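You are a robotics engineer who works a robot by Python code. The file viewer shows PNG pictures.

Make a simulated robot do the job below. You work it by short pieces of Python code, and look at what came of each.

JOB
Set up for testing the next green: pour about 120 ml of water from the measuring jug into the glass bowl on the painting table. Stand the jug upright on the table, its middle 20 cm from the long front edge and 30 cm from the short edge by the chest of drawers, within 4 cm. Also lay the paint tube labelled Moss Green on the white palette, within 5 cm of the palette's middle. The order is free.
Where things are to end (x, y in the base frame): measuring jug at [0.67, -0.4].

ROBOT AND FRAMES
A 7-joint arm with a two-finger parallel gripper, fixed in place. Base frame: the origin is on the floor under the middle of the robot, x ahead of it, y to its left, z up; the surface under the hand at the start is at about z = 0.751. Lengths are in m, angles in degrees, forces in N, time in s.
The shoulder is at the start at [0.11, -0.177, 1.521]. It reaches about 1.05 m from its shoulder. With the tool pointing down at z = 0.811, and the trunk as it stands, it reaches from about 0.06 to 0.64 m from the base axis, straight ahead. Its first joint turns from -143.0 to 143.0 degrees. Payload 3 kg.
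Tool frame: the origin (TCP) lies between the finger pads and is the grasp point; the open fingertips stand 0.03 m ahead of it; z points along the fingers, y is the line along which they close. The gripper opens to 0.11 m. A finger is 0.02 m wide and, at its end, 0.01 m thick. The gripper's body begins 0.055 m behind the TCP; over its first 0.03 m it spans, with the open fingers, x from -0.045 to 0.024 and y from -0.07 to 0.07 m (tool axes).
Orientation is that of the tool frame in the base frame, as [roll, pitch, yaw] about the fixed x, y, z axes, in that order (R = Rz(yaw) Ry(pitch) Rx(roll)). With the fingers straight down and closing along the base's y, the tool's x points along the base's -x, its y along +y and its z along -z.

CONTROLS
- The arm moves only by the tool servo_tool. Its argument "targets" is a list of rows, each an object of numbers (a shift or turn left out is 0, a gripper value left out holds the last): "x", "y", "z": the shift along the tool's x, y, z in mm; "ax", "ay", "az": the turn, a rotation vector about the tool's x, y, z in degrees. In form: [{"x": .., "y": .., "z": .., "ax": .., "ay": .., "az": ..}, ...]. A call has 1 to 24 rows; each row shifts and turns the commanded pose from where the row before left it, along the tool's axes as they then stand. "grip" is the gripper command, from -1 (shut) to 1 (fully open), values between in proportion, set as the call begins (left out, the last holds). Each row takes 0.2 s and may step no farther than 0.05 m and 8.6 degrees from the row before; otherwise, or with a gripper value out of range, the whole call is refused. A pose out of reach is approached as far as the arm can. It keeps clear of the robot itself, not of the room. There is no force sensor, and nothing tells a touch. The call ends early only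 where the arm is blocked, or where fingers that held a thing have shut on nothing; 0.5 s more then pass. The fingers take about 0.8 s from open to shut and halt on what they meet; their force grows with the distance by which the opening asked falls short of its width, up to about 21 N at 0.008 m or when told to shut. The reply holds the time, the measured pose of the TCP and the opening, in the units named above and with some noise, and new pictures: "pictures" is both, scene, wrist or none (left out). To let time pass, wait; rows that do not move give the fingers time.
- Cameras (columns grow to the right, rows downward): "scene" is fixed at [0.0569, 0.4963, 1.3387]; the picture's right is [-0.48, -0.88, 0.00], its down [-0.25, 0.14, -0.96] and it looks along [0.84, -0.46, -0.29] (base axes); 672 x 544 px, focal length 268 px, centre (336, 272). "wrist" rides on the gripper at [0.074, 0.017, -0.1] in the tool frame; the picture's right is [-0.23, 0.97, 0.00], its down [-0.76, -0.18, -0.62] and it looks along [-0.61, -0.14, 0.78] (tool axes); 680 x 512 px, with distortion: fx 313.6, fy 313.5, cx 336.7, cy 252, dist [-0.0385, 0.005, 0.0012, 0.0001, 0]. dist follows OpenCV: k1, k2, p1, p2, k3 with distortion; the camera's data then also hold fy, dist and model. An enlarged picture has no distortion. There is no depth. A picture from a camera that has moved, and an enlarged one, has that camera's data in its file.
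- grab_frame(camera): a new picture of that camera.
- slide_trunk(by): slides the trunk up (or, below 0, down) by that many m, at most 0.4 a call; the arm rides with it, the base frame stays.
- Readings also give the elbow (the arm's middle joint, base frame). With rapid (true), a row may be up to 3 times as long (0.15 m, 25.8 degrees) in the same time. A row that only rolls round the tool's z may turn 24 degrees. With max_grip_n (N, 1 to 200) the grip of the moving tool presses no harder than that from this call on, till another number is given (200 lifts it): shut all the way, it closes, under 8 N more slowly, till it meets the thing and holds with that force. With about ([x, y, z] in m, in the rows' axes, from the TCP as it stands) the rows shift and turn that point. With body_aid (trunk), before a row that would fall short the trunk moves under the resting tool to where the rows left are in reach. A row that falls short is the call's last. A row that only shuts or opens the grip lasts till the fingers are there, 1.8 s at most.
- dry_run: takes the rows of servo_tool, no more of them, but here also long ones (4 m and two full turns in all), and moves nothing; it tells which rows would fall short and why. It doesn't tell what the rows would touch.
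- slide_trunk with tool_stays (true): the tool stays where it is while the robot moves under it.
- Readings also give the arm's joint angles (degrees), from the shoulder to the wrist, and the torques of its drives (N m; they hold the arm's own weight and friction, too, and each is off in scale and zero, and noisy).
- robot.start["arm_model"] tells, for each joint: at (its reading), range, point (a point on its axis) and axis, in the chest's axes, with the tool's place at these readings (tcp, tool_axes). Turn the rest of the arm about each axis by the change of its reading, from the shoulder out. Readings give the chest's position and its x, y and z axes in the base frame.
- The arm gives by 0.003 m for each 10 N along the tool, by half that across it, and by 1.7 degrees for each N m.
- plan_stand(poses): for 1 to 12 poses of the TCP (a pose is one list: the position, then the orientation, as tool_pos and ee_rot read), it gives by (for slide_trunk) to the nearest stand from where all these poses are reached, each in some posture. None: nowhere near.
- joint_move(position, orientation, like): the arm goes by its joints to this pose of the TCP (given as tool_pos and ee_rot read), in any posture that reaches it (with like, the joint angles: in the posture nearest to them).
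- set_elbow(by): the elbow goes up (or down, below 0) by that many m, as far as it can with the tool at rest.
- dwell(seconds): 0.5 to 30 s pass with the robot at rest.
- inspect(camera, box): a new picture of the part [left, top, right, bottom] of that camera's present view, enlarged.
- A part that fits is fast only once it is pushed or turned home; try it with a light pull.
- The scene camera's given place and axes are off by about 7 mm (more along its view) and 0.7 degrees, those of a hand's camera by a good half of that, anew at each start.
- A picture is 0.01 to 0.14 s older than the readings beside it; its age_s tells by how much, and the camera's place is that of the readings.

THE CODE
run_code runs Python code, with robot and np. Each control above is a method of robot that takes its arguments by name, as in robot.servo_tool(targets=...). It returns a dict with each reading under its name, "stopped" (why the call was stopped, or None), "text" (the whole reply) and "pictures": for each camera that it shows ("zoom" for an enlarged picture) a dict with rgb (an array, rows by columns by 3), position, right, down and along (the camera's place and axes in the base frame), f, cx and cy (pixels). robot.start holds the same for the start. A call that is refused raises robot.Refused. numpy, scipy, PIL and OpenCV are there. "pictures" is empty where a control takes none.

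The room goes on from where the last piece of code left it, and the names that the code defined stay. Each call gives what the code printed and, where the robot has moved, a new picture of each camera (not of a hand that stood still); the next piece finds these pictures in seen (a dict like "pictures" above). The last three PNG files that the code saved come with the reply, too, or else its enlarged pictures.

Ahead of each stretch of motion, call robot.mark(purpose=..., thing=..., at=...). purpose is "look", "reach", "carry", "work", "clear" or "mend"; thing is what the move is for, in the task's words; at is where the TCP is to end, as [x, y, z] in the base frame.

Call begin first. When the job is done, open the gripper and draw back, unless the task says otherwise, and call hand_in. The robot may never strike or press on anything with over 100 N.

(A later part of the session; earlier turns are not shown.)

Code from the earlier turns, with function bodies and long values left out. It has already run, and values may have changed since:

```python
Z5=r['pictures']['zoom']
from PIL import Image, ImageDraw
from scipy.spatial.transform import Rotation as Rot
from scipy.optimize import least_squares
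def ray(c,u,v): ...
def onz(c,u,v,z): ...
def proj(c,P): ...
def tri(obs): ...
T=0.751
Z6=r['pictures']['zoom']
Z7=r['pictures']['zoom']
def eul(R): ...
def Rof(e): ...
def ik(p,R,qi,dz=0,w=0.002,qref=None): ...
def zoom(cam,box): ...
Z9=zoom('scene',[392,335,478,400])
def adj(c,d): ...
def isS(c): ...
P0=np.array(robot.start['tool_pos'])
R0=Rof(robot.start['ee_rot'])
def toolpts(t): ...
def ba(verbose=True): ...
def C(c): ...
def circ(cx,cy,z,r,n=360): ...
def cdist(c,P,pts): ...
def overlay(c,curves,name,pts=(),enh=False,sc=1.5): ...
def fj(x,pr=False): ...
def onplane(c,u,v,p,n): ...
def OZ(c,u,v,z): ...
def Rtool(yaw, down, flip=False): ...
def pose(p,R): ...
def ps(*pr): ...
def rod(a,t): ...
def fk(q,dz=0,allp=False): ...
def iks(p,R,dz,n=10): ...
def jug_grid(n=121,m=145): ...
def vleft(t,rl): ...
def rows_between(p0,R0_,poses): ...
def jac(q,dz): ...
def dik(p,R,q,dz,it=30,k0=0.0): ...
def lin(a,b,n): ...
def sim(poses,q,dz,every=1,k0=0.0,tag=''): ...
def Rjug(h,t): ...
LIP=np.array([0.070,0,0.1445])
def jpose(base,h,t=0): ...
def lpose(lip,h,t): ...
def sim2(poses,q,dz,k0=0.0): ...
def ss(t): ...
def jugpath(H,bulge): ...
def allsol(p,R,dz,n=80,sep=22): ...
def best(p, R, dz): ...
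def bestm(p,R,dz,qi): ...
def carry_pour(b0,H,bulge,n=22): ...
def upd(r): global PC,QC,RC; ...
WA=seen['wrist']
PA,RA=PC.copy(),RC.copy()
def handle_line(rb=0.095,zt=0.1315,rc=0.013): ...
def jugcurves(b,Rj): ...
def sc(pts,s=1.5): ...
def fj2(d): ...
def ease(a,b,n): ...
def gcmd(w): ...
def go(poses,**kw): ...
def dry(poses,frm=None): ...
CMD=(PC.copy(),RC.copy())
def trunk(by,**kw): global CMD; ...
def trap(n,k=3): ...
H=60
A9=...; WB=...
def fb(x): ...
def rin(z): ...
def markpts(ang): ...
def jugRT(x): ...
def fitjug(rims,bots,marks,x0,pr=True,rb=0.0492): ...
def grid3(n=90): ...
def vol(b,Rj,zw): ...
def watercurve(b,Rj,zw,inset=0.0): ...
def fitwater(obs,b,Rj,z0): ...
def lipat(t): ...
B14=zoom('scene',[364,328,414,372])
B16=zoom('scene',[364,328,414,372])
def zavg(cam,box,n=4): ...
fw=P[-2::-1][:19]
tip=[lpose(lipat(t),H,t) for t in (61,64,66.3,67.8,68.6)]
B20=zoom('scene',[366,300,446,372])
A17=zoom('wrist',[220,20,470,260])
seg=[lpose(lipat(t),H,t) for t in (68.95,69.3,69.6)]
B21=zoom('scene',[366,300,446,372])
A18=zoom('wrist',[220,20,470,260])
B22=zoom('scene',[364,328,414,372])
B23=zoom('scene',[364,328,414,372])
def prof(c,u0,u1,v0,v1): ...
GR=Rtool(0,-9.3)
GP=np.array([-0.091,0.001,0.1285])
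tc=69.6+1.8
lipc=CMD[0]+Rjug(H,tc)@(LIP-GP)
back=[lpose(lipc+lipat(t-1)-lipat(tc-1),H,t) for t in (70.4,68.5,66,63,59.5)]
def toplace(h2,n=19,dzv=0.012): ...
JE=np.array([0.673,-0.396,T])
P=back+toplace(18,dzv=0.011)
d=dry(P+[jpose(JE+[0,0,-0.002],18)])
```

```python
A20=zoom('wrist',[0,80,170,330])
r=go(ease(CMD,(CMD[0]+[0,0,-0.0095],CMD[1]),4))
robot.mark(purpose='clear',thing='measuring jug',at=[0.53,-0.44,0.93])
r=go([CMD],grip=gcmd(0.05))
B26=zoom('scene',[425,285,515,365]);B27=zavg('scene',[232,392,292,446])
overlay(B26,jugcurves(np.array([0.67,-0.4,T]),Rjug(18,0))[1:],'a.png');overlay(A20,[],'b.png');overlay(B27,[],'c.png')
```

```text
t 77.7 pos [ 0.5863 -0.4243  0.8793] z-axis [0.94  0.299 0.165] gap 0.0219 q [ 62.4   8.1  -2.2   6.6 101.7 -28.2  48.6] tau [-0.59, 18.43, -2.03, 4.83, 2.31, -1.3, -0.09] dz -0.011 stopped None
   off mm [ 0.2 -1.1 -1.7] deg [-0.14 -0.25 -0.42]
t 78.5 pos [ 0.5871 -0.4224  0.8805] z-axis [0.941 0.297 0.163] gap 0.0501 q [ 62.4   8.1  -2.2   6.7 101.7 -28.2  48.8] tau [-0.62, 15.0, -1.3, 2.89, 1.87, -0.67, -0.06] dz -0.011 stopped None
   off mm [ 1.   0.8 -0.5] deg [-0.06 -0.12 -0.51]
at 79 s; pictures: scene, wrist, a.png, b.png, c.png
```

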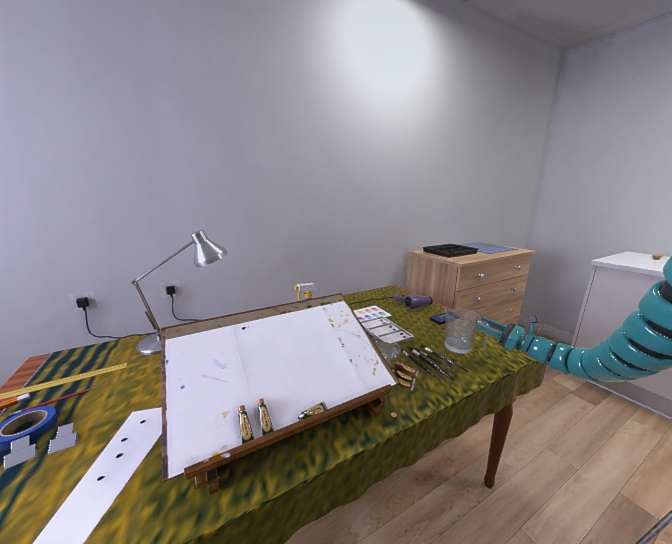

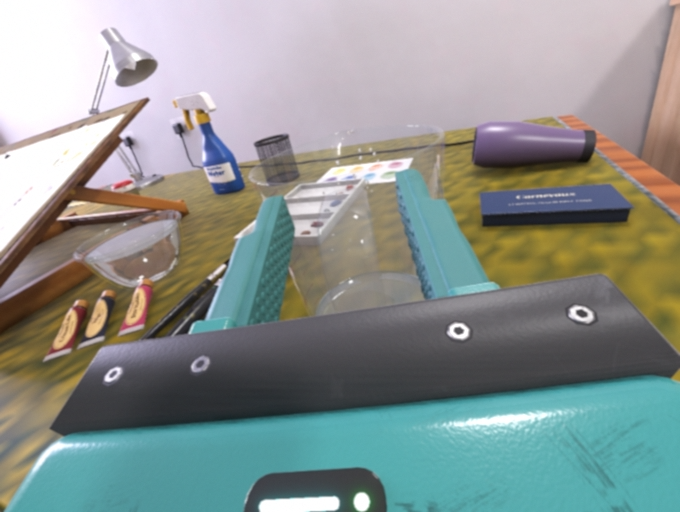

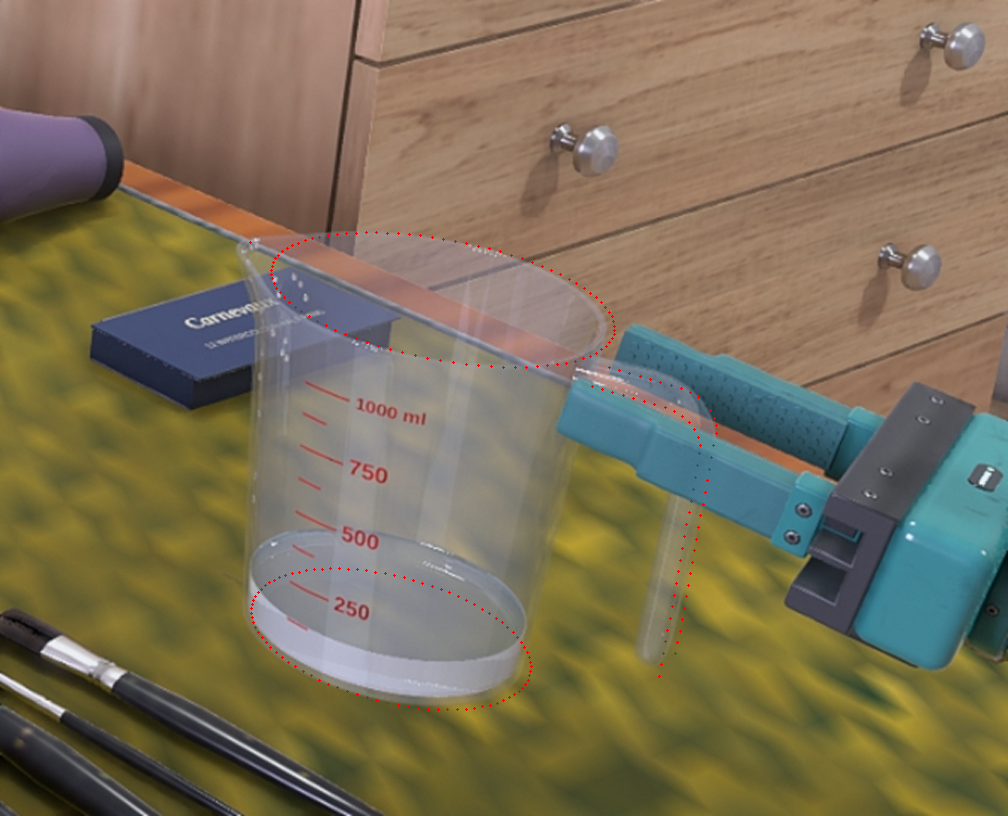

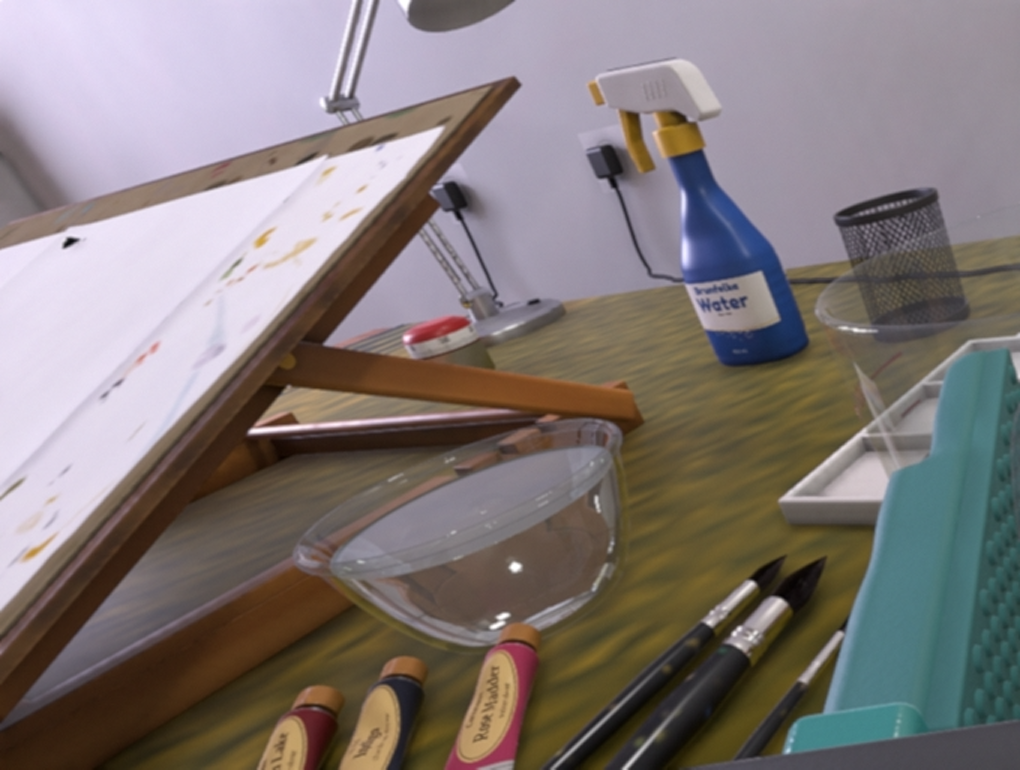

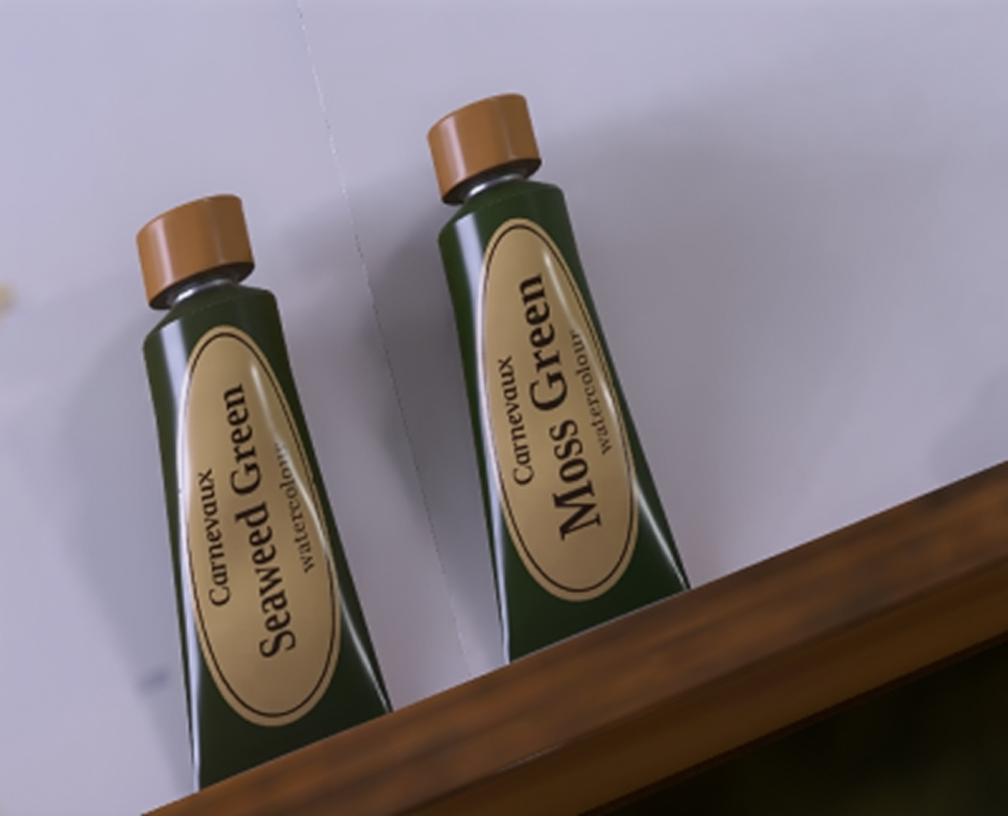

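```python
BP=[]
for o in ([(A20,70/1.5,243/1.5),(Z6,251,114)],[(A20,444/1.5,127/1.5),(Z6,488,50)],[(A9,47,211),(Z5,345,507)],[(A9,92,95),(Z7,188,428),(A20,38/1.5,549/1.5)],[(A20,263/1.5,238/1.5),(Z6,456,95)],[(A20,512/1.5,76/1.5),(Z6,481,32)]):
    p,e=tri([(C(c),a,b) for c,a,b in o]);print(p,e);BP.append(p)
BP=np.array(BP);bc=BP.mean(0);bn=np.linalg.svd(BP-bc)[2][2];bn*=np.sign(bn[2]);print(bn,np.degrees(np.arccos(bn[2])),(BP-bc)@bn)
for n,p in dict(capL=(428,135),capR=(525,96),shL=(438,238),shR=(562,190),loL=(505,664),loR=(691,589),SshR=(275,295),SloR=(393,712),ScapR=(241,197)).items():
    print(n,onplane(B27,p[0]/1.5,p[1]/1.5,bc+bn*0.009,bn))
print('corners',[onplane(Z6,*p,bc,bn) for p in [(58,477),(55,113),(481,32)]])
# the like tubes on the table give the size
print('rose',[OZ(Z9,*p,0.76) for p in [(24,242),(212,301),(196,338)]])
print('ledge',[onplane(Z6,*p,bc+bn*0.02,bn) for p in [(109,443),(597,246)]])
Image.fromarray(np.array(WB['rgb'])[0:200,0:260]).resize((1040,800),Image.BICUBIC).save('a.png')
```

```text
[0.842  0.3733 0.9546] [0.0031, 0.0031]
[0.8638 0.0156 0.9618] [0.0021, 0.0021]
[0.5617 0.0201 0.8182] [0.0012, 0.0012]
[0.6314 0.0373 0.8519] [0.0016, 0.0015, 0.0019]
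[0.8027 0.1035 0.9332] [0.0022, 0.0022]
[0.9066 0.0033 0.9766] [0.0038, 0.0038]
[-0.4218 -0.0143  0.9066] 24.961262221285565 [-0.0003  0.0022 -0.0006  0.0003  0.0007 -0.0023]
capL [0.628  0.3915 0.8656]
capR [0.6289 0.3761 0.8657]
shL [0.6135 0.3938 0.8588]
shR [0.6142 0.3746 0.8588]
loL [0.5575 0.3993 0.8329]
loR [0.5576 0.3722 0.8325]
SshR [0.6135 0.4181 0.8592]
SloR [0.5572 0.4151 0.833 ]
ScapR [0.6281 0.4197 0.8661]
corners [array([0.5553, 0.5836, 0.8248]), array([0.8923, 0.5812, 0.9816]), array([0.8994, 0.008 , 0.9758])]
rose [array([ 0.698 , -0.0977,  0.76  ]), array([ 0.6266, -0.1414,  0.76  ]), array([ 0.6117, -0.1172,  0.76  ])]
ledge [array([0.5493, 0.5461, 0.8435]), array([0.5511, 0.0513, 0.8365])]
at 79 s; pictures: a.png
```

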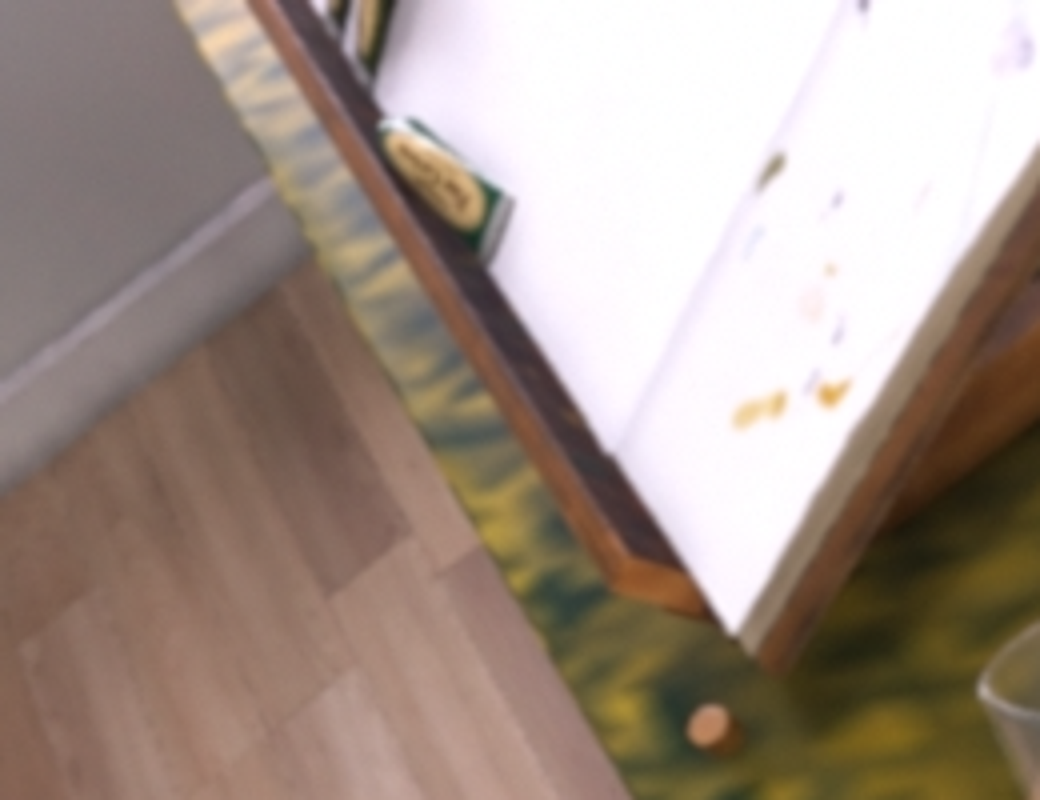

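```python
def Rplace(steep,psi=-90):
    # fingers lean toward +x; tool +x (camera, crimp side) points opposite the cap heading psi
    return Rot.from_euler('y',-(90-steep),degrees=True).as_matrix()@Rtool(psi,90,True)
Rpick=Rtool(0,65,True);tipP=np.array([0.607,0.384,0.842]);Ppick=tipP-0.03*Rpick[:,2]
for dz in (-0.22,-0.26,-0.3,-0.34,-0.38):
    out=[bestm(Ppick,Rpick,dz,[-50,28,0,4,-20,-29,63]),bestm(Ppick-0.06*Rpick[:,2],Rpick,dz,[-50,28,0,4,-20,-29,63])]
    print(dz,'pick',*out[0],'above',*out[1])
    for st in (60,65,68,72):
        R=Rplace(st);p=np.array([0.908,-0.21,0.765])-0.03*R[:,2]
        print('     ',st,*bestm(p,R,dz,[0,28,0,4,0,-29,90]),'| up',bestm(p+[-0.01,0,0.06],R,dz,[0,28,0,4,0,-29,90])[0])
```

```text
-0.22 pick 0.71 [-38  28 -13   2 -25 -28  64] above 0.77 [-28  30 -21   2 -23 -30  68]
      60 0.56 [  3  24   0   5   2 -21  87] | up 0.59
      65 9 [  2  27   0   0   2 -19  87] | up 0.63
      68 9 [  3  28   0   0   1 -20  87] | up 0.7
      72 9 [  3  28   0   0   1 -22  87] | up 9
-0.26 pick 0.75 [-35  29 -15   3 -23 -29  63] above 0.81 [-28  31 -21   3 -21 -32  67]
      60 0.58 [-12  24  10   6  10 -23  83] | up 0.63
      65 9 [  3  29   0   0   1 -20  87] | up 0.67
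      68 9 [  3  29   0   0   1 -21  87] | up 0.69
      72 9 [  2  29   0   0   1 -23  87] | up 9
-0.3 pick 0.79 [-34  31 -15   3 -22 -31  62] above 0.81 [-84  31  17   5 -21 -32  45]
      60 0.61 [-18  25  15   6  12 -24  81] | up 0.67
      65 0.67 [  3  27   0   5   1 -25  87] | up 0.71
      68 9 [  3  30   0   0   1 -23  87] | up 0.73
      72 9 [  3  30   0   0   1 -24  87] | up 9
-0.34 pick 0.82 [-35  32 -15   3 -20 -32  61] above 0.85 [-81  32  15   5 -23 -33  44]
      60 0.65 [-21  26  17   6  11 -25  80] | up 0.71
      65 0.69 [ -4  27   5   6   3 -27  85] | up 0.74
      68 9 [  3  31   0   0   1 -24  87] | up 0.76
      72 9 [  3  31   0   0   1 -26  87] | up 9
-0.38 pick 0.86 [-39  33 -13   4 -19 -33  58] above 0.89 [-76  33  11   5 -25 -35  44]
      60 0.69 [-22  27  17   7  10 -27  80] | up 0.75
      65 0.72 [ -6  29   6   6   3 -28  85] | up 0.78
      68 9 [  3  32   0   0   1 -25  87] | up 0.81
      72 9 [  3  33   0   0   1 -27  87] | up 9
at 79 s; pictures: none, as the robot has not moved
```

```python
from scipy.interpolate import CubicSpline, PchipInterpolator
def bez(Pp,t):
    Pp=[np.array(p,float) for p in Pp]
    while len(Pp)>1:Pp=[a+(b-a)*t for a,b in zip(Pp[:-1],Pp[1:])]
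    return Pp[0]
def hand_pts(p,R,w):
    L=[[x,y*(w/2+0.012),z] for x in (-.01,.01) for y in (-1,1) for z in (0.03,-0.01)]+[[x,y,z] for x in (-.045,.024) for y in (-.07,0,.07) for z in (-.055,-.11)]+[[0.074+a,0.017+b,-0.1+c] for a in (-.02,.035) for b in (-.025,.025) for c in (-.035,.015)]
    return p+np.array(L)@R.T
def clear(Pts):
    Pts=np.atleast_2d(Pts);o={}
    def cyl(cx,cy,r,top): return np.min(np.hypot(np.maximum(np.hypot(Pts[:,0]-cx,Pts[:,1]-cy)-r,0),np.maximum(Pts[:,2]-top,0)))
    def box(Q,lo,hi): return np.min(np.linalg.norm(np.maximum(np.maximum(lo-Q,Q-hi),0),axis=1))
    o['jug']=min(cyl(0.672,-0.398,0.06,0.897),cyl(0.69,-0.392,0.053,0.897));o['handle']=cyl(0.595,-0.422,0.02,0.89);o['bowl']=cyl(0.733,-0.057,0.07,0.818)
    o['table']=box(Pts,np.array([0.46,-0.7,0]),np.array([1.4,1.2,0.751]))
    c,s_=np.cos(np.radians(25)),np.sin(np.radians(25));Q=(Pts-[0.56,0,0.817])@np.array([[c,0,-s_],[0,1,0],[s_,0,c]])
    o['easel']=min(box(Q,np.array([0,0,-0.06]),np.array([0.385,0.59,0])),box(Q,np.array([-0.025,0.04,-0.06]),np.array([0.03,0.56,0.025])))
    return o
def check(poses,q,dz,w,every=3,k0=0.03):
    for i,(p,R) in enumerate(poses):
        q,ep,er=dik(np.array(p),R,q,dz,k0=k0)
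        if i%every==0 or i==len(poses)-1:
            a=clear(fk(q,dz,True)[2][:-1]);h=clear(hand_pts(p,R,w));ka=min(a,key=a.get);kh=min(h,key=h.get)
            print(i,np.round(p,3),np.round(q).astype(int),'e %.3f %.1f'%(ep,er),'arm axis',ka,round(a[ka],3),'hand',kh,round(h[kh],3))
    return q
prep=Ppick-0.055*Rpick[:,2];top=prep+[0,0,0.19]
qe,ep,er=dik(top,Rpick,np.array([-52,26,-3,4,-22,-28,60.]),-0.01);print(top,np.round(qe),ep)
N=24;tt=trap(N,3);p0=CMD[0]
ctrl=[p0,p0+[-0.075,-0.025,0.10],[0.60,-0.33,1.06],[0.72,0.1,1.10],top]
ts=np.linspace(0,1,400);cv_=np.array([bez(ctrl,t) for t in ts]);sl=np.r_[0,np.cumsum(np.linalg.norm(np.diff(cv_,axis=0),axis=1))];print(sl[-1])
Rcorr=Rot.from_matrix(CMD[1]@fk(QC,-0.01)[1].T).as_rotvec()
def leg1(N):
    out=[]
    for t in trap(N,3):
        p=bez(ctrl,np.interp(t*sl[-1],sl,ts));k=float(np.clip((t-0.05)/0.95,0,1));k=k*k/(k+0.05)*1.05 if k>0 else 0
        out.append((p,Rot.from_rotvec(Rcorr*(1-k)).as_matrix()@fk(QC+(qe-QC)*k,-0.01)[1]))
    out[-1]=(top,Rpick);return out
for N in (24,30,36):
    L1=leg1(N);rw=rows_between(*CMD,L1)
    print(N,max(np.linalg.norm([w['x'],w['y'],w['z']]) for w in rw),max(np.linalg.norm([w['ax'],w['ay'],w['az']]) for w in rw))
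L1=leg1(30);check(L1,QC,-0.01,0.05,2);print(dry(L1))
```

```text
[0.5711 0.384  1.109 ] [-52.  24.  -5.  10. -25. -34.  54.] 2.465003029695648e-05
0.917491468740118
24 43.68872534949591 11.310152178087437
30 33.980926936912475 8.795648677461502
36 27.802913908832007 7.200682726105359
0 [ 0.581 -0.425  0.888] [ 63   8  -2   8 101 -28  52] e 0.000 0.0 arm axis table 0.115 hand jug 0.012
2 [ 0.564 -0.422  0.926] [ 63   5  -2  13  99 -28  65] e 0.000 0.0 arm axis handle 0.144 hand handle 0.032
4 [ 0.565 -0.38   0.977] [ 59   4   0  18  94 -30  78] e 0.000 0.0 arm axis handle 0.149 hand handle 0.059
6 [ 0.579 -0.321  1.008] [ 53   5   0  20  88 -33  84] e 0.000 0.0 arm axis handle 0.152 hand jug 0.082
8 [ 0.595 -0.259  1.03 ] [ 46   7  -1  21  82 -36  87] e 0.000 0.0 arm axis handle 0.174 hand jug 0.116
10 [ 0.609 -0.195  1.047] [ 38   9  -2  22  74 -38  88] e 0.000 0.0 arm axis jug 0.205 hand jug 0.156
12 [ 0.621 -0.129  1.06 ] [ 21  11   4  21  78 -39  88] e 0.000 0.0 arm axis jug 0.249 hand easel 0.197
14 [ 0.63  -0.063  1.071] [ -1  13  14  20  83 -39  85] e 0.000 0.0 arm axis handle 0.31 hand easel 0.176
16 [0.635 0.004 1.08 ] [-32  15  29  16  87 -39  75] e 0.000 0.0 arm axis easel 0.301 hand easel 0.178
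18 [0.637 0.072 1.088] [-63  22  36   7  55 -39  49] e 0.012 0.0 arm axis easel 0.3 hand easel 0.183
20 [0.635 0.139 1.095] [-69  23  33   9  42 -39  48] e 0.000 0.0 arm axis easel 0.328 hand easel 0.189
22 [0.627 0.207 1.1  ] [-67  23  25  11  27 -39  50] e 0.000 0.0 arm axis easel 0.347 hand easel 0.196
24 [0.613 0.273 1.104] [-66  24  17  12  10 -38  49] e 0.000 0.0 arm axis easel 0.366 hand easel 0.206
26 [0.592 0.338 1.107] [-69  24  12  11  -6 -35  48] e 0.000 0.0 arm axis easel 0.383 hand easel 0.218
28 [0.575 0.376 1.109] [-70  25   9  10 -14 -33  50] e 0.000 0.0 arm axis easel 0.384 hand easel 0.225
29 [0.571 0.384 1.109] [-70  25   8   9 -16 -33  51] e 0.000 0.0 arm axis easel 0.384 hand easel 0.225
would fall short: row 15, 16, 17 (row 15: joint 3, 6 at its end (1 is at the shoulder); short by 0.026 m and 6.0 degrees; another posture of the arm reaches the last pose; with body_aid the robot looks for a place from which the rows are in reach)
at 79 s; pictures: scene, wrist
```

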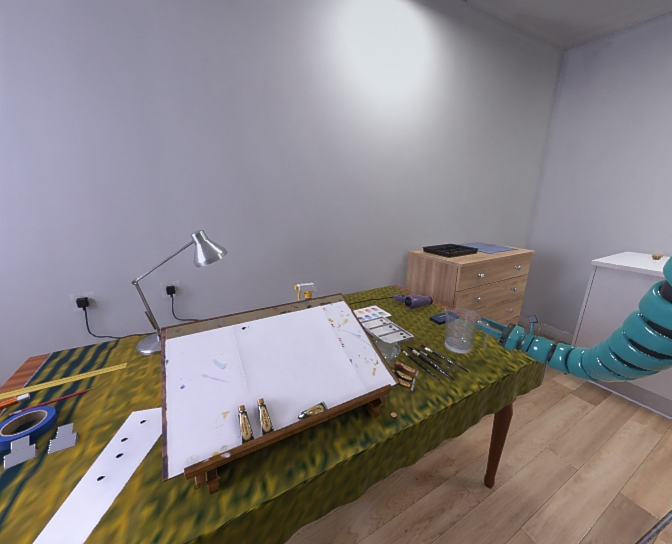

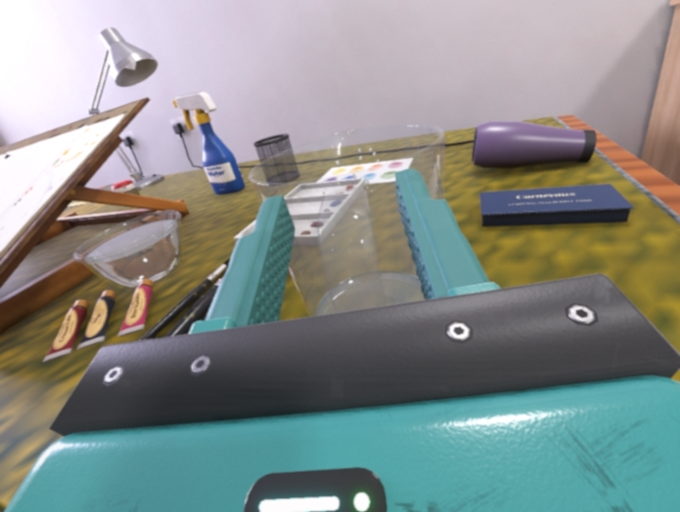

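```python
def leg1(bx,ts_=0.16,n1=8,n2=24,zc=1.08):
    ctrl=[p0,p0+[-0.085,-0.03,0.11],[0.56+bx*0.8,-0.36,1.05],[0.72+bx,0.08,zc],top]
    cv_=np.array([bez(ctrl,t) for t in ts]);sl=np.r_[0,np.cumsum(np.linalg.norm(np.diff(cv_,axis=0),axis=1))]
    ks=np.linspace(0,1,101);Rs=[Rot.from_rotvec(Rcorr*(1-k))*Rot.from_matrix(fk(QC+(qe-QC)*k,-0.01)[1]) for k in ks]
    al=np.r_[0,np.cumsum([(a.inv()*b).magnitude() for a,b in zip(Rs[:-1],Rs[1:])])];al/=al[-1]
    out=[]
    for t in np.r_[trap(n1,2)*ts_,ts_+(1-ts_)*trap(n2,1)]:
        p=bez(ctrl,np.interp(t*sl[-1],sl,ts));k=float(np.clip(np.interp(t,[0,0.03,0.06,ts_,1],[0,0.003,0.022,ts_-0.025,1]),0,1));k=np.interp(k,al,ks)
        out.append((p,Rot.from_rotvec(Rcorr*(1-k)).as_matrix()@fk(QC+(qe-QC)*k,-0.01)[1]))
    out[-1]=(top,Rpick);return out
for bx in (0.1,0.16,0.22):
    L1=leg1(bx);rw=rows_between(*CMD,L1)
    print(bx,max(np.linalg.norm([w['x'],w['y'],w['z']]) for w in rw),max(np.linalg.norm([w['ax'],w['ay'],w['az']]) for w in rw),dry(L1))
L1=leg1(0.16);check(L1,QC,-0.01,0.05,2)
```

```text
0.1 34.762385437742715 7.238318617005758 every row is in reach
0.16 35.715888654975096 7.238318617005758 every row is in reach
0.22 36.89678839008315 7.238318617005758 would fall short: row 15, 16, 17, 18, 19, 20, 21 (row 15: the arm can't take that pose from this posture; short by 0.022 m and 4.0 degrees; another posture of the arm reaches the last pose; with body_aid the robot looks for a place from which the rows are in reach)
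0 [ 0.581 -0.425  0.888] [ 63   8  -2   8 101 -28  52] e 0.000 0.0 arm axis table 0.115 hand jug 0.012
2 [ 0.567 -0.426  0.928] [ 63   6  -1  13  98 -29  65] e 0.000 0.0 arm axis handle 0.142 hand jug 0.034
4 [ 0.582 -0.4    0.969] [ 59   6  -1  15  94 -30  74] e 0.000 0.0 arm axis handle 0.135 hand handle 0.046
6 [ 0.604 -0.369  0.991] [ 55   7  -1  16  89 -31  77] e 0.000 0.0 arm axis handle 0.127 hand handle 0.056
8 [ 0.617 -0.348  1.001] [ 53   8  -2  16  85 -32  78] e 0.000 0.0 arm axis handle 0.127 hand jug 0.068
10 [ 0.65  -0.289  1.022] [ 47  10  -3  16  78 -34  80] e 0.000 0.0 arm axis jug 0.147 hand jug 0.089
12 [ 0.678 -0.225  1.037] [ 39  12  -4  16  71 -35  79] e 0.000 0.0 arm axis jug 0.175 hand jug 0.123
14 [ 0.7   -0.158  1.05 ] [ 31  15  -5  15  63 -36  77] e 0.000 0.0 arm axis jug 0.214 hand jug 0.154
16 [ 0.716 -0.089  1.06 ] [ 23  18  -6  13  54 -37  74] e 0.000 0.0 arm axis jug 0.271 hand easel 0.142
18 [ 0.723 -0.019  1.069] [ 15  21  -7  11  45 -37  69] e 0.000 0.0 arm axis easel 0.263 hand easel 0.132
20 [0.723 0.052 1.077] [  7  24  -8   8  35 -36  64] e 0.000 0.0 arm axis easel 0.254 hand easel 0.138
22 [0.714 0.122 1.085] [  0  28 -10   4  26 -33  60] e 0.000 0.0 arm axis easel 0.274 hand easel 0.148
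24 [0.695 0.191 1.091] [-13  31  -8   0  18 -30  56] e 0.000 0.0 arm axis easel 0.301 hand easel 0.16
26 [0.667 0.256 1.097] [-23  32  -9   0   7 -30  57] e 0.000 0.0 arm axis easel 0.33 hand easel 0.177
28 [0.629 0.317 1.103] [-28  33 -13  -2  -3 -27  62] e 0.000 0.0 arm axis easel 0.36 hand easel 0.198
30 [0.584 0.371 1.108] [-31  34 -17  -4 -14 -25  70] e 0.000 0.0 arm axis easel 0.383 hand easel 0.223
31 [0.571 0.384 1.109] [-32  34 -19  -4 -17 -24  73] e 0.000 0.0 arm axis easel 0.384 hand easel 0.225
at 79 s; pictures: scene, wrist
```

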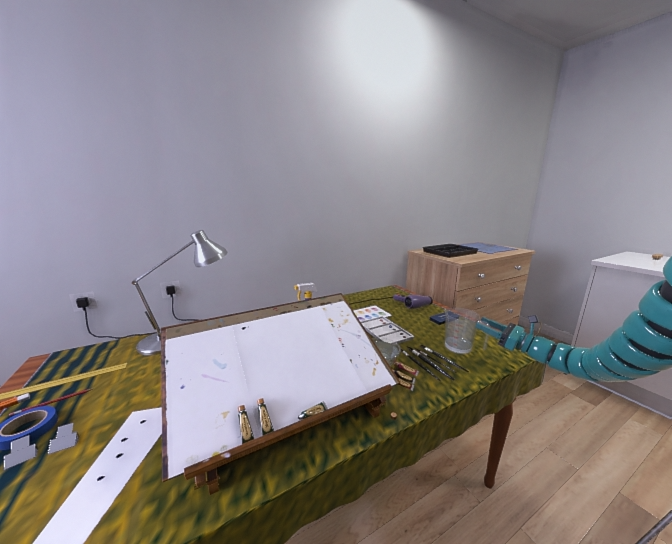

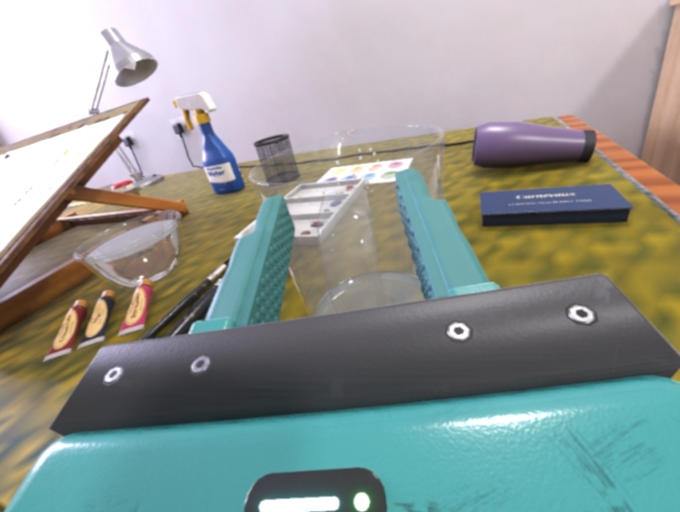

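```python
L1=leg1(0.10);print(min(min(clear(hand_pts(p,R,0.05)).values()) for p,R in L1[2:]))
robot.mark(purpose='clear',thing='measuring jug',at=[float(v) for v in L1[7][0]])
r=go(L1[:8])
robot.mark(purpose='reach',thing='paint tube labelled Moss Green',at=[float(v) for v in Ppick])
r=go(L1[8:],grip=gcmd(0.034))
WD=robot.grab_frame(camera='wrist')['pictures']['wrist']
uv=proj(C(WD),[0.6,0.39,0.85])[0];print(uv)
A21=zavg('wrist',[max(uv[0]-90,0),max(uv[1]-70,0),uv[0]+90,uv[1]+70],3);overlay(A21,[],'a.png')
print(clear(fk(QC,-0.20,True)[2][:-1]),clear(hand_pts(PC-[0,0,0.19],RC,0.034)))
```

```text
0.03251495465596696
t 80.5 pos [ 0.5895 -0.3616  0.9917] z-axis [0.753 0.658 0.005] gap 0.0501 q [ 52.9   6.3   1.3  17.2  92.6 -31.7  79.2] tau [-0.55, 16.87, -0.74, 3.76, 2.64, -0.12, -0.04] dz -0.011 stopped None
   off mm [ 0.9  1.  -2.4] deg [-0.13 -0.12 -0.47]
t 86.2 pos [0.5745 0.3861 1.1031] z-axis [ 0.426 -0.007 -0.905] gap 0.0339 q [-59.   24.3   0.   10.3 -22.  -33.4  52.6] tau [-0.72, 28.28, 0.6, 3.54, -0.92, 0.19, 0.0] dz -0.010 stopped None
   off mm [ 3.4  2.1 -5.9] deg [-0.27 -0.2  -0.33]
[321.9567  -9.1298]
{'jug': np.float64(0.5784642467523493), 'handle': np.float64(0.5757747990181838), 'bowl': np.float64(0.47472856759095633), 'table': np.float64(0.28549852170718626), 'easel': np.float64(0.1943213929353834)} {'jug': np.float64(0.6643683108718794), 'handle': np.float64(0.7242368987269705), 'bowl': np.float64(0.3680205698625919), 'table': np.float64(0.13056037599483772), 'easel': np.float64(0.029277472074436855)}
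at 86 s; pictures: scene, wrist, a.png
```

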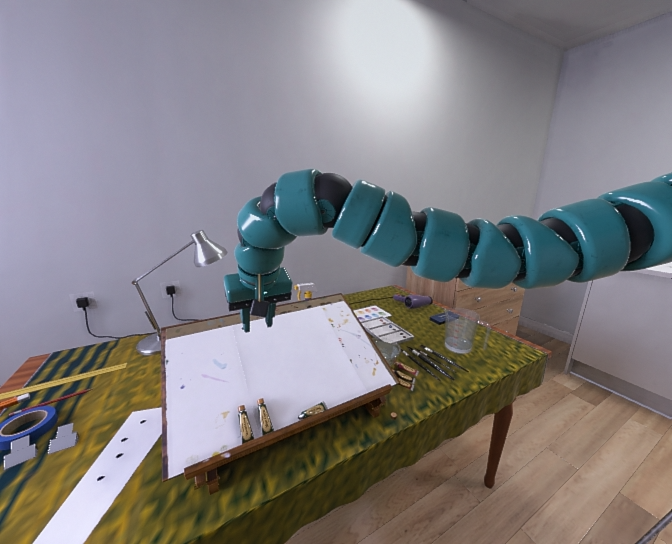

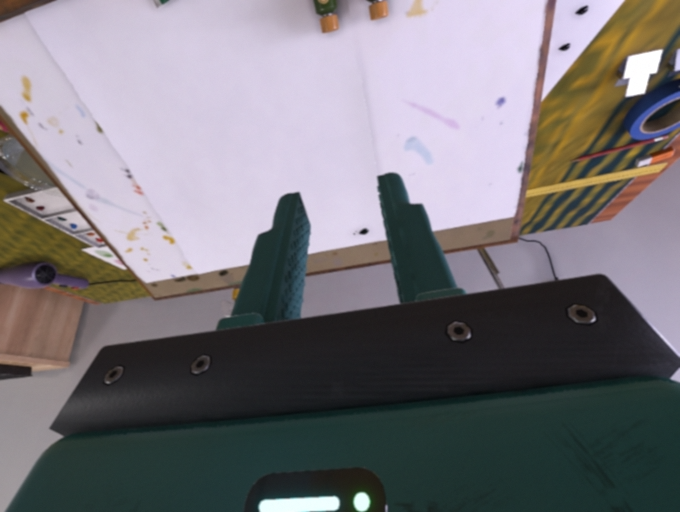

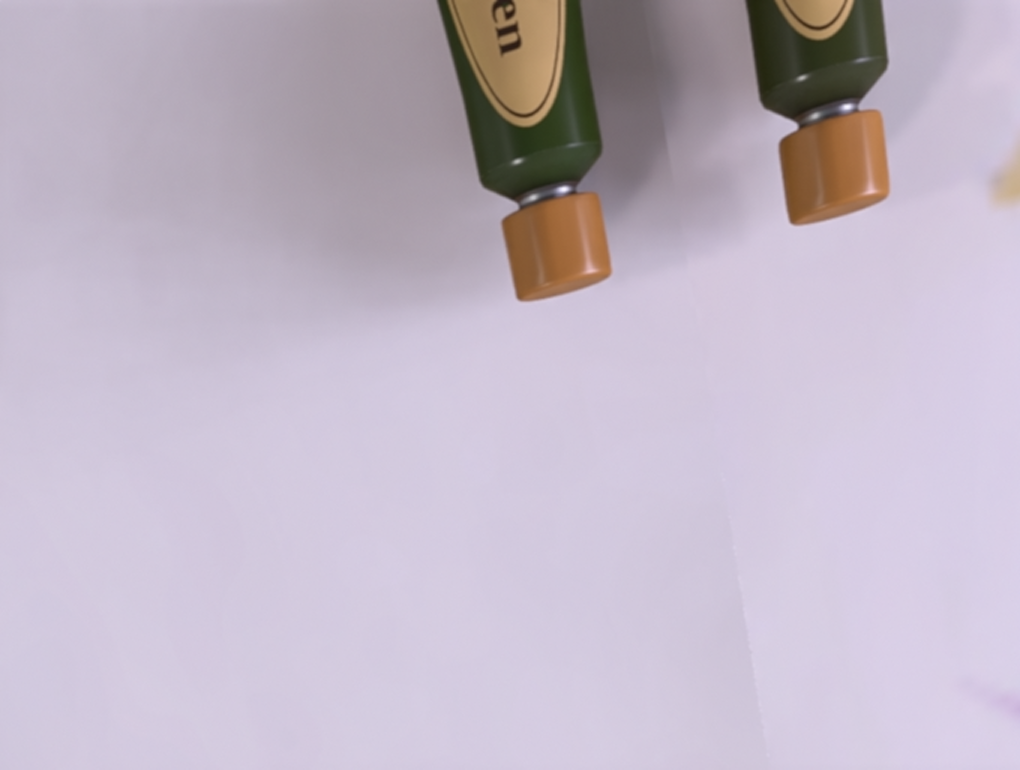

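```python
TC_p=RA.T@(np.array(WA['position'])-PA)
W00=robot.start['pictures']['wrist'];Bc=np.array([W00['right'],W00['down'],W00['along']]).T
CAMp=R0.T@(np.array(W00['position'])-P0);CAMR=R0.T@Bc
def meas(n=8):
    ps_=[];Rs=[]
    for i in range(n):
        c=robot.grab_frame(camera='wrist')['pictures']['wrist'];B=np.array([c['right'],c['down'],c['along']]).T
        R=Rot.from_matrix(B@CAMR.T).as_matrix();Rs.append(R);ps_.append(np.array(c['position'])-R@CAMp)
    ps_=np.array(ps_);print('meas',ps_.mean(0),ps_.std(0));return ps_.mean(0),Rot.from_matrix(Rs).mean().as_matrix()
print('cap',tri([(C(A21),564/1.5,287/1.5),(C(B27),477/1.5,114/1.5)]),'shoulder',tri([(C(A21),541/1.5,166/1.5),(C(B27),500/1.5,214/1.5)]))
CMD=(meas()[0],CMD[1])
r=trunk(-0.18)
A22=zavg('wrist',[215,0,515,250],4);overlay(A22,[],'a.png')
B28=zavg('scene',[225,360,305,446],2);overlay(B28,[],'b.png')
```

```text
cap (array([0.6195, 0.3881, 0.8744]), [0.0027, 0.0027]) shoulder (array([0.6073, 0.3881, 0.8655]), [0.0027, 0.0027])
meas [0.5738 0.3878 1.1047] [0. 0. 0.]
t 89.2 pos [0.574  0.3857 0.9236] z-axis [ 0.426 -0.007 -0.905] gap 0.0339 q [-59.8  24.3   0.6  10.3 -21.6 -33.3  52.5] tau [0.0, 26.59, 0.95, 4.0, -0.72, 0.01, 0.03] dz -0.188 stopped None
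   off mm [ 0.2 -2.1 -1.1]
at 89 s; pictures: scene, wrist, a.png, b.png
```

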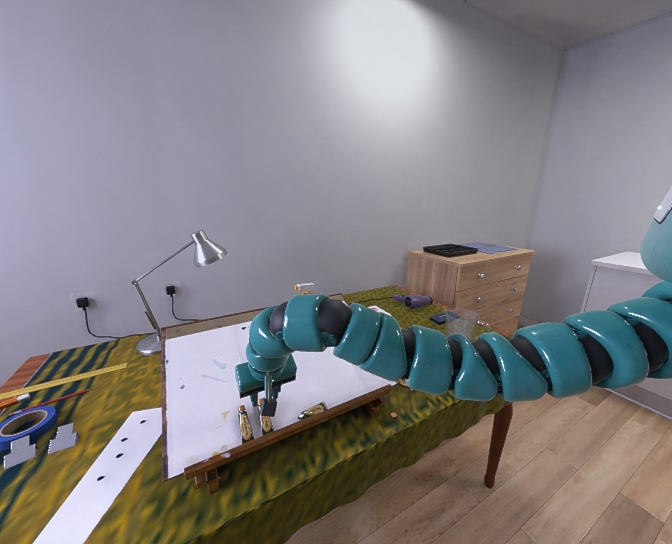

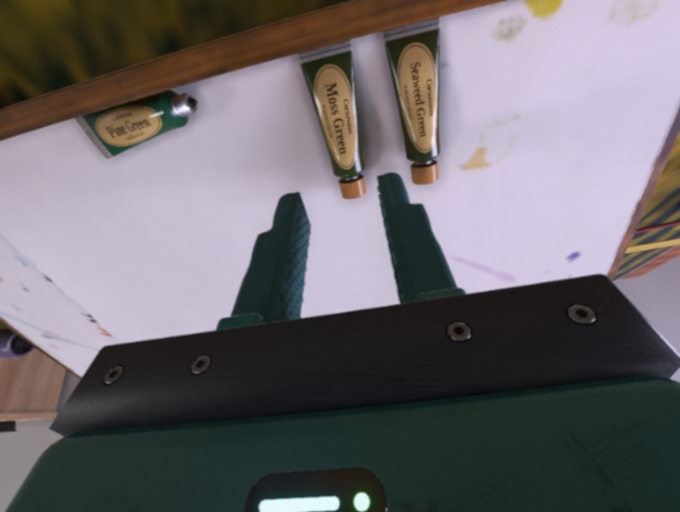

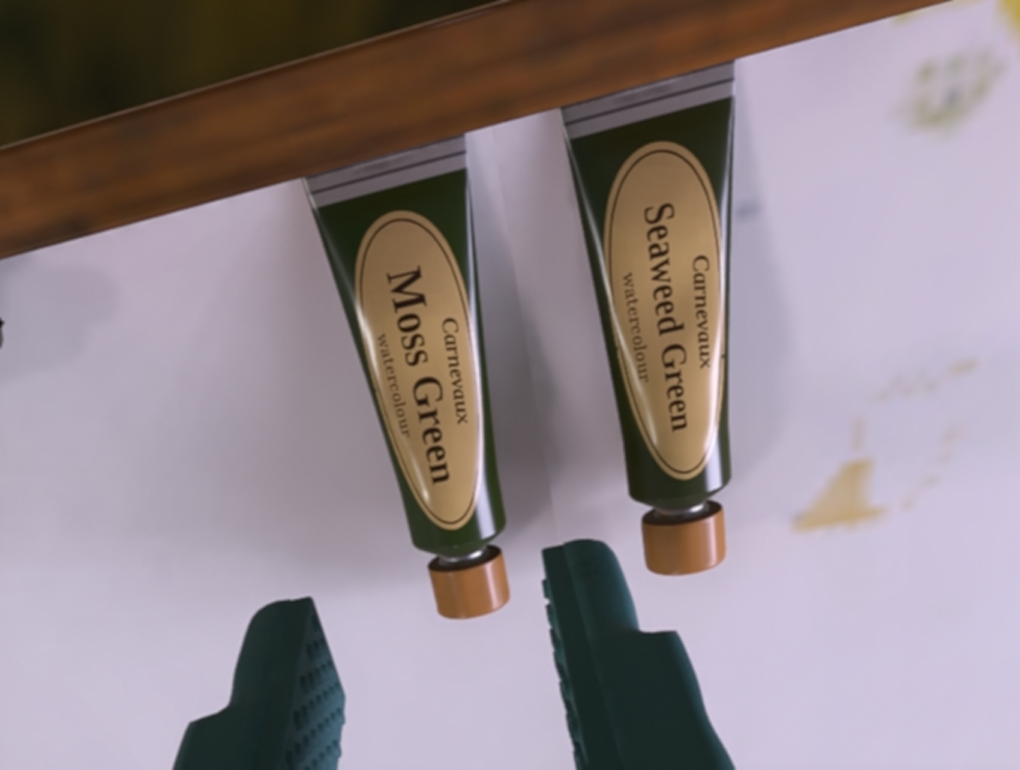

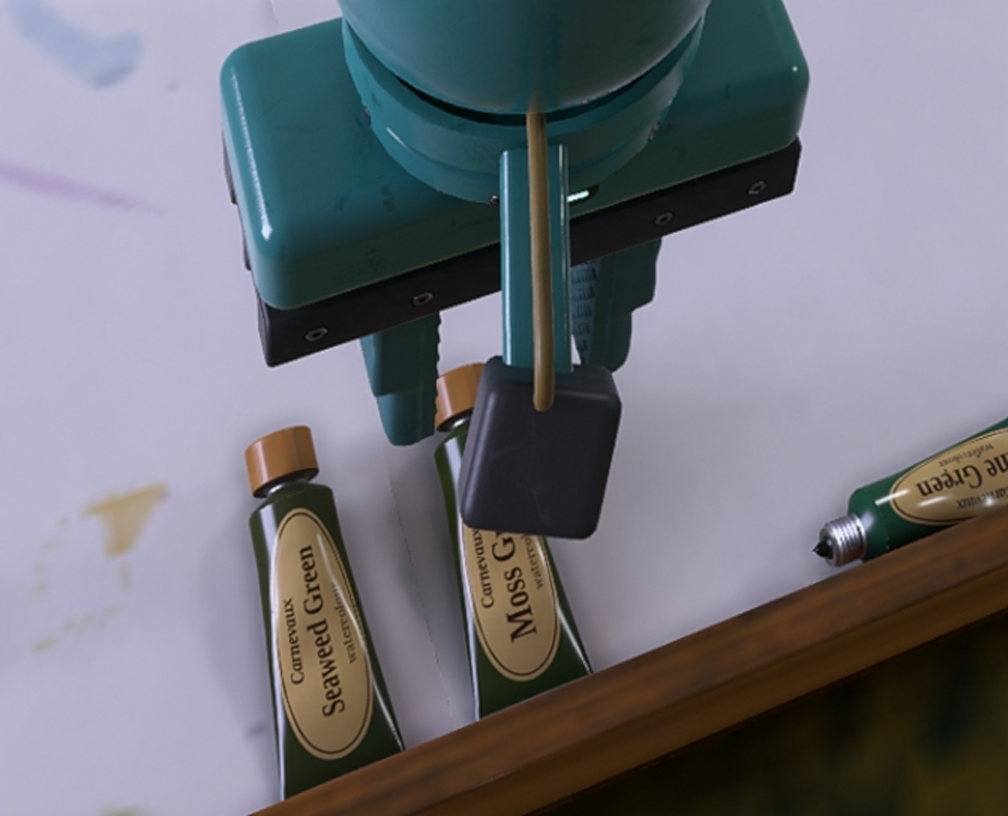

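```python
WE=seen['wrist']
def toolof(c):
    B=np.array([c['right'],c['down'],c['along']]).T;R=Rot.from_matrix(B@CAMR.T).as_matrix();return np.array(c['position'])-R@CAMp,R
def movecam(c,d,piv):
    Rd=Rot.from_rotvec(d[:3]).as_matrix();c2=dict(c)
    for k in ('right','down','along'):c2[k]=Rd@np.array(c[k])
    c2['position']=piv+d[3:]+Rd@(np.array(c['position'])-piv);return c2
def h(c,u_,v_):return (c,u_/1.5,v_/1.5)
OB={'cap':[h(A21,564,287),h(A22,474,605),h(B27,477,114)],'sh':[h(A21,541,166),h(A22,460,536),h(B27,500,214)],'lt':[h(A21,528,126),h(A22,453,529),h(B27,515,219)],
'Scap':[h(A21,840,209),h(A22,686,562),h(B27,189,216)],'Slt':[h(A21,820,40),h(A22,685,478),h(B27,222,326)],'lb':[h(A22,398,211),h(B27,585,601)],'speck':[h(A22,750,208),h(B27,152,683)],'splat':[h(A22,795,527),h(B28,166,487),(WD,407,14)],'dot':[(WE,574,256),(WD,500,101),(Z6,105,253)]}
PE,RE=toolof(A22);PD,RD=toolof(A21);print(PE,toolof(WE)[0],PD)
SCR=np.array([[0.022,0.0459,-0.0627],[0.022,0.0252,-0.0627],[0.022,-0.0252,-0.0627],[0.022,-0.0459,-0.0627]]);scr=np.array(sc([(317,334),(423,297),(664,218),(757,188)]))
names=list(OB)
def cam_(c,x):
    if isS(c):return movecam(C(c),x[:6],C(c)['position'])
    if c is A21 or c is WD:return movecam(C(c),x[6:12],PD)
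    return movecam(C(c),x[12:18],PE)
def fl(x):
    out=[x[:3]/0.004,x[3:6]/0.006,x[6:9]/0.003,x[9:12]/0.001,x[12:15]/0.003,x[15:18]/0.001]
    Rt=Rot.from_rotvec(x[12:15]).as_matrix()@RE
    out.append((proj(cam_(B28,x),PE+x[15:18]+SCR@Rt.T)-scr).ravel()/3)
    for i,n in enumerate(names):
        for c,a,b in OB[n]:out.append((proj(cam_(c,x),x[18+3*i:21+3*i])[0]-[a,b])/(0.7+c['f']*0.0007))
    return np.concatenate(out)
s=least_squares(fl,np.r_[np.zeros(18),np.concatenate([tri([(C(c),a,b) for c,a,b in OB[n]])[0] for n in names])],x_scale=0.01,loss='soft_l1')
x=s.x;print(s.cost,np.round(x[:18],4));Pt=PE+x[15:18];Rt=Rot.from_rotvec(x[12:15]).as_matrix()@RE
TP={}
for i,n in enumerate(names):TP[n]=x[18+3*i:21+3*i];print(n,TP[n],'tool',Rt.T@(TP[n]-Pt))
zb=np.mean([(Rt.T@(TP[n]-Pt))[2] for n in ('speck','splat','dot')])
def intool(c,a,b,z):
    o,d=ray(cam_(c,x),a,b);o=Rt.T@(o-Pt);d=Rt.T@d;return o+d*(z-o[2])/d[2]
for n,p,dz_ in [('crimpL',(304,179),0.003),('crimpR',(465,134),0.003),('shL',(414,545),0.0095),('shR',(506,526),0.0095),('SshL',(630,497),0.0095),('capL',(438,612),0.011),('capR',(510,597),0.011)]:print(n,intool(*h(A22,*p),zb-dz_))
```

```text
[0.5753 0.3859 0.9253] [0.5753 0.3859 0.9253] [0.5738 0.3878 1.1047]
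4.12992560316272 [ 0.0008  0.0005  0.0008 -0.0008  0.0046 -0.     -0.001  -0.0024 -0.0008  0.0009 -0.0007  0.0002 -0.0001  0.0006  0.0008 -0.0009  0.0006 -0.0002]
cap [0.6261 0.3894 0.8665] tool [-0.0216  0.0032  0.0751]
sh [0.6127 0.3896 0.8591] tool [-0.0063  0.0034  0.076 ]
lt [0.605  0.3891 0.8638] tool [-0.0014  0.0028  0.0685]
Scap [0.6264 0.4329 0.8662] tool [-0.0216  0.0467  0.0753]
Slt [0.6055 0.4323 0.8632] tool [-0.0014  0.0461  0.0691]
lb [0.5662 0.3907 0.8276] tool [0.0491 0.0043 0.0846]
speck [0.5804 0.4494 0.8297] tool [0.0357 0.063  0.0885]
splat [0.635  0.4579 0.8565] tool [-0.0251  0.0718  0.0877]
dot [0.7225 0.5471 0.8943] tool [-0.12    0.1614  0.0906]
crimpL [ 0.0569 -0.01    0.0859]
crimpR [0.057  0.0173 0.0859]
shL [-0.0078 -0.0063  0.0794]
shR [-0.0079  0.0126  0.0794]
SshL [-0.0074  0.0374  0.0794]
capL [-0.0231 -0.0046  0.0779]
capR [-0.0229  0.0108  0.0779]
at 89 s; pictures: none, as the robot has not moved
```

```python
CMD=((PE+PC)/2,CMD[1])
G2=(CMD[0]+CMD[1]@np.array([-0.001,0.0033,0.0535]),CMD[1])
print(G2[0],dry(ease(CMD,G2,7)))
robot.mark(purpose='reach',thing='paint tube labelled Moss Green',at=[float(v) for v in G2[0]])
r=go(ease(CMD,G2,7))
A23=zavg('wrist',[215,60,515,310],3);overlay(A23,[],'a.png')
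B29=zavg('scene',[228,385,298,446],2);overlay(B29,[],'b.png')
```

```text
[0.5981 0.3891 0.8764] every row is in reach
t 90.9 pos [0.5988 0.3878 0.8759] z-axis [ 0.426 -0.009 -0.905] gap 0.0339 q [-58.7  26.7   1.1   3.8 -20.9 -27.2  57.3] tau [-0.26, 28.8, 0.43, 2.38, -0.71, 0.25, -0.02] dz -0.188 stopped None
   off mm [ 0.7 -1.3 -0.5] deg [-0.36 -0.2  -0.47]
at 91 s; pictures: scene, wrist, a.png, b.png
```

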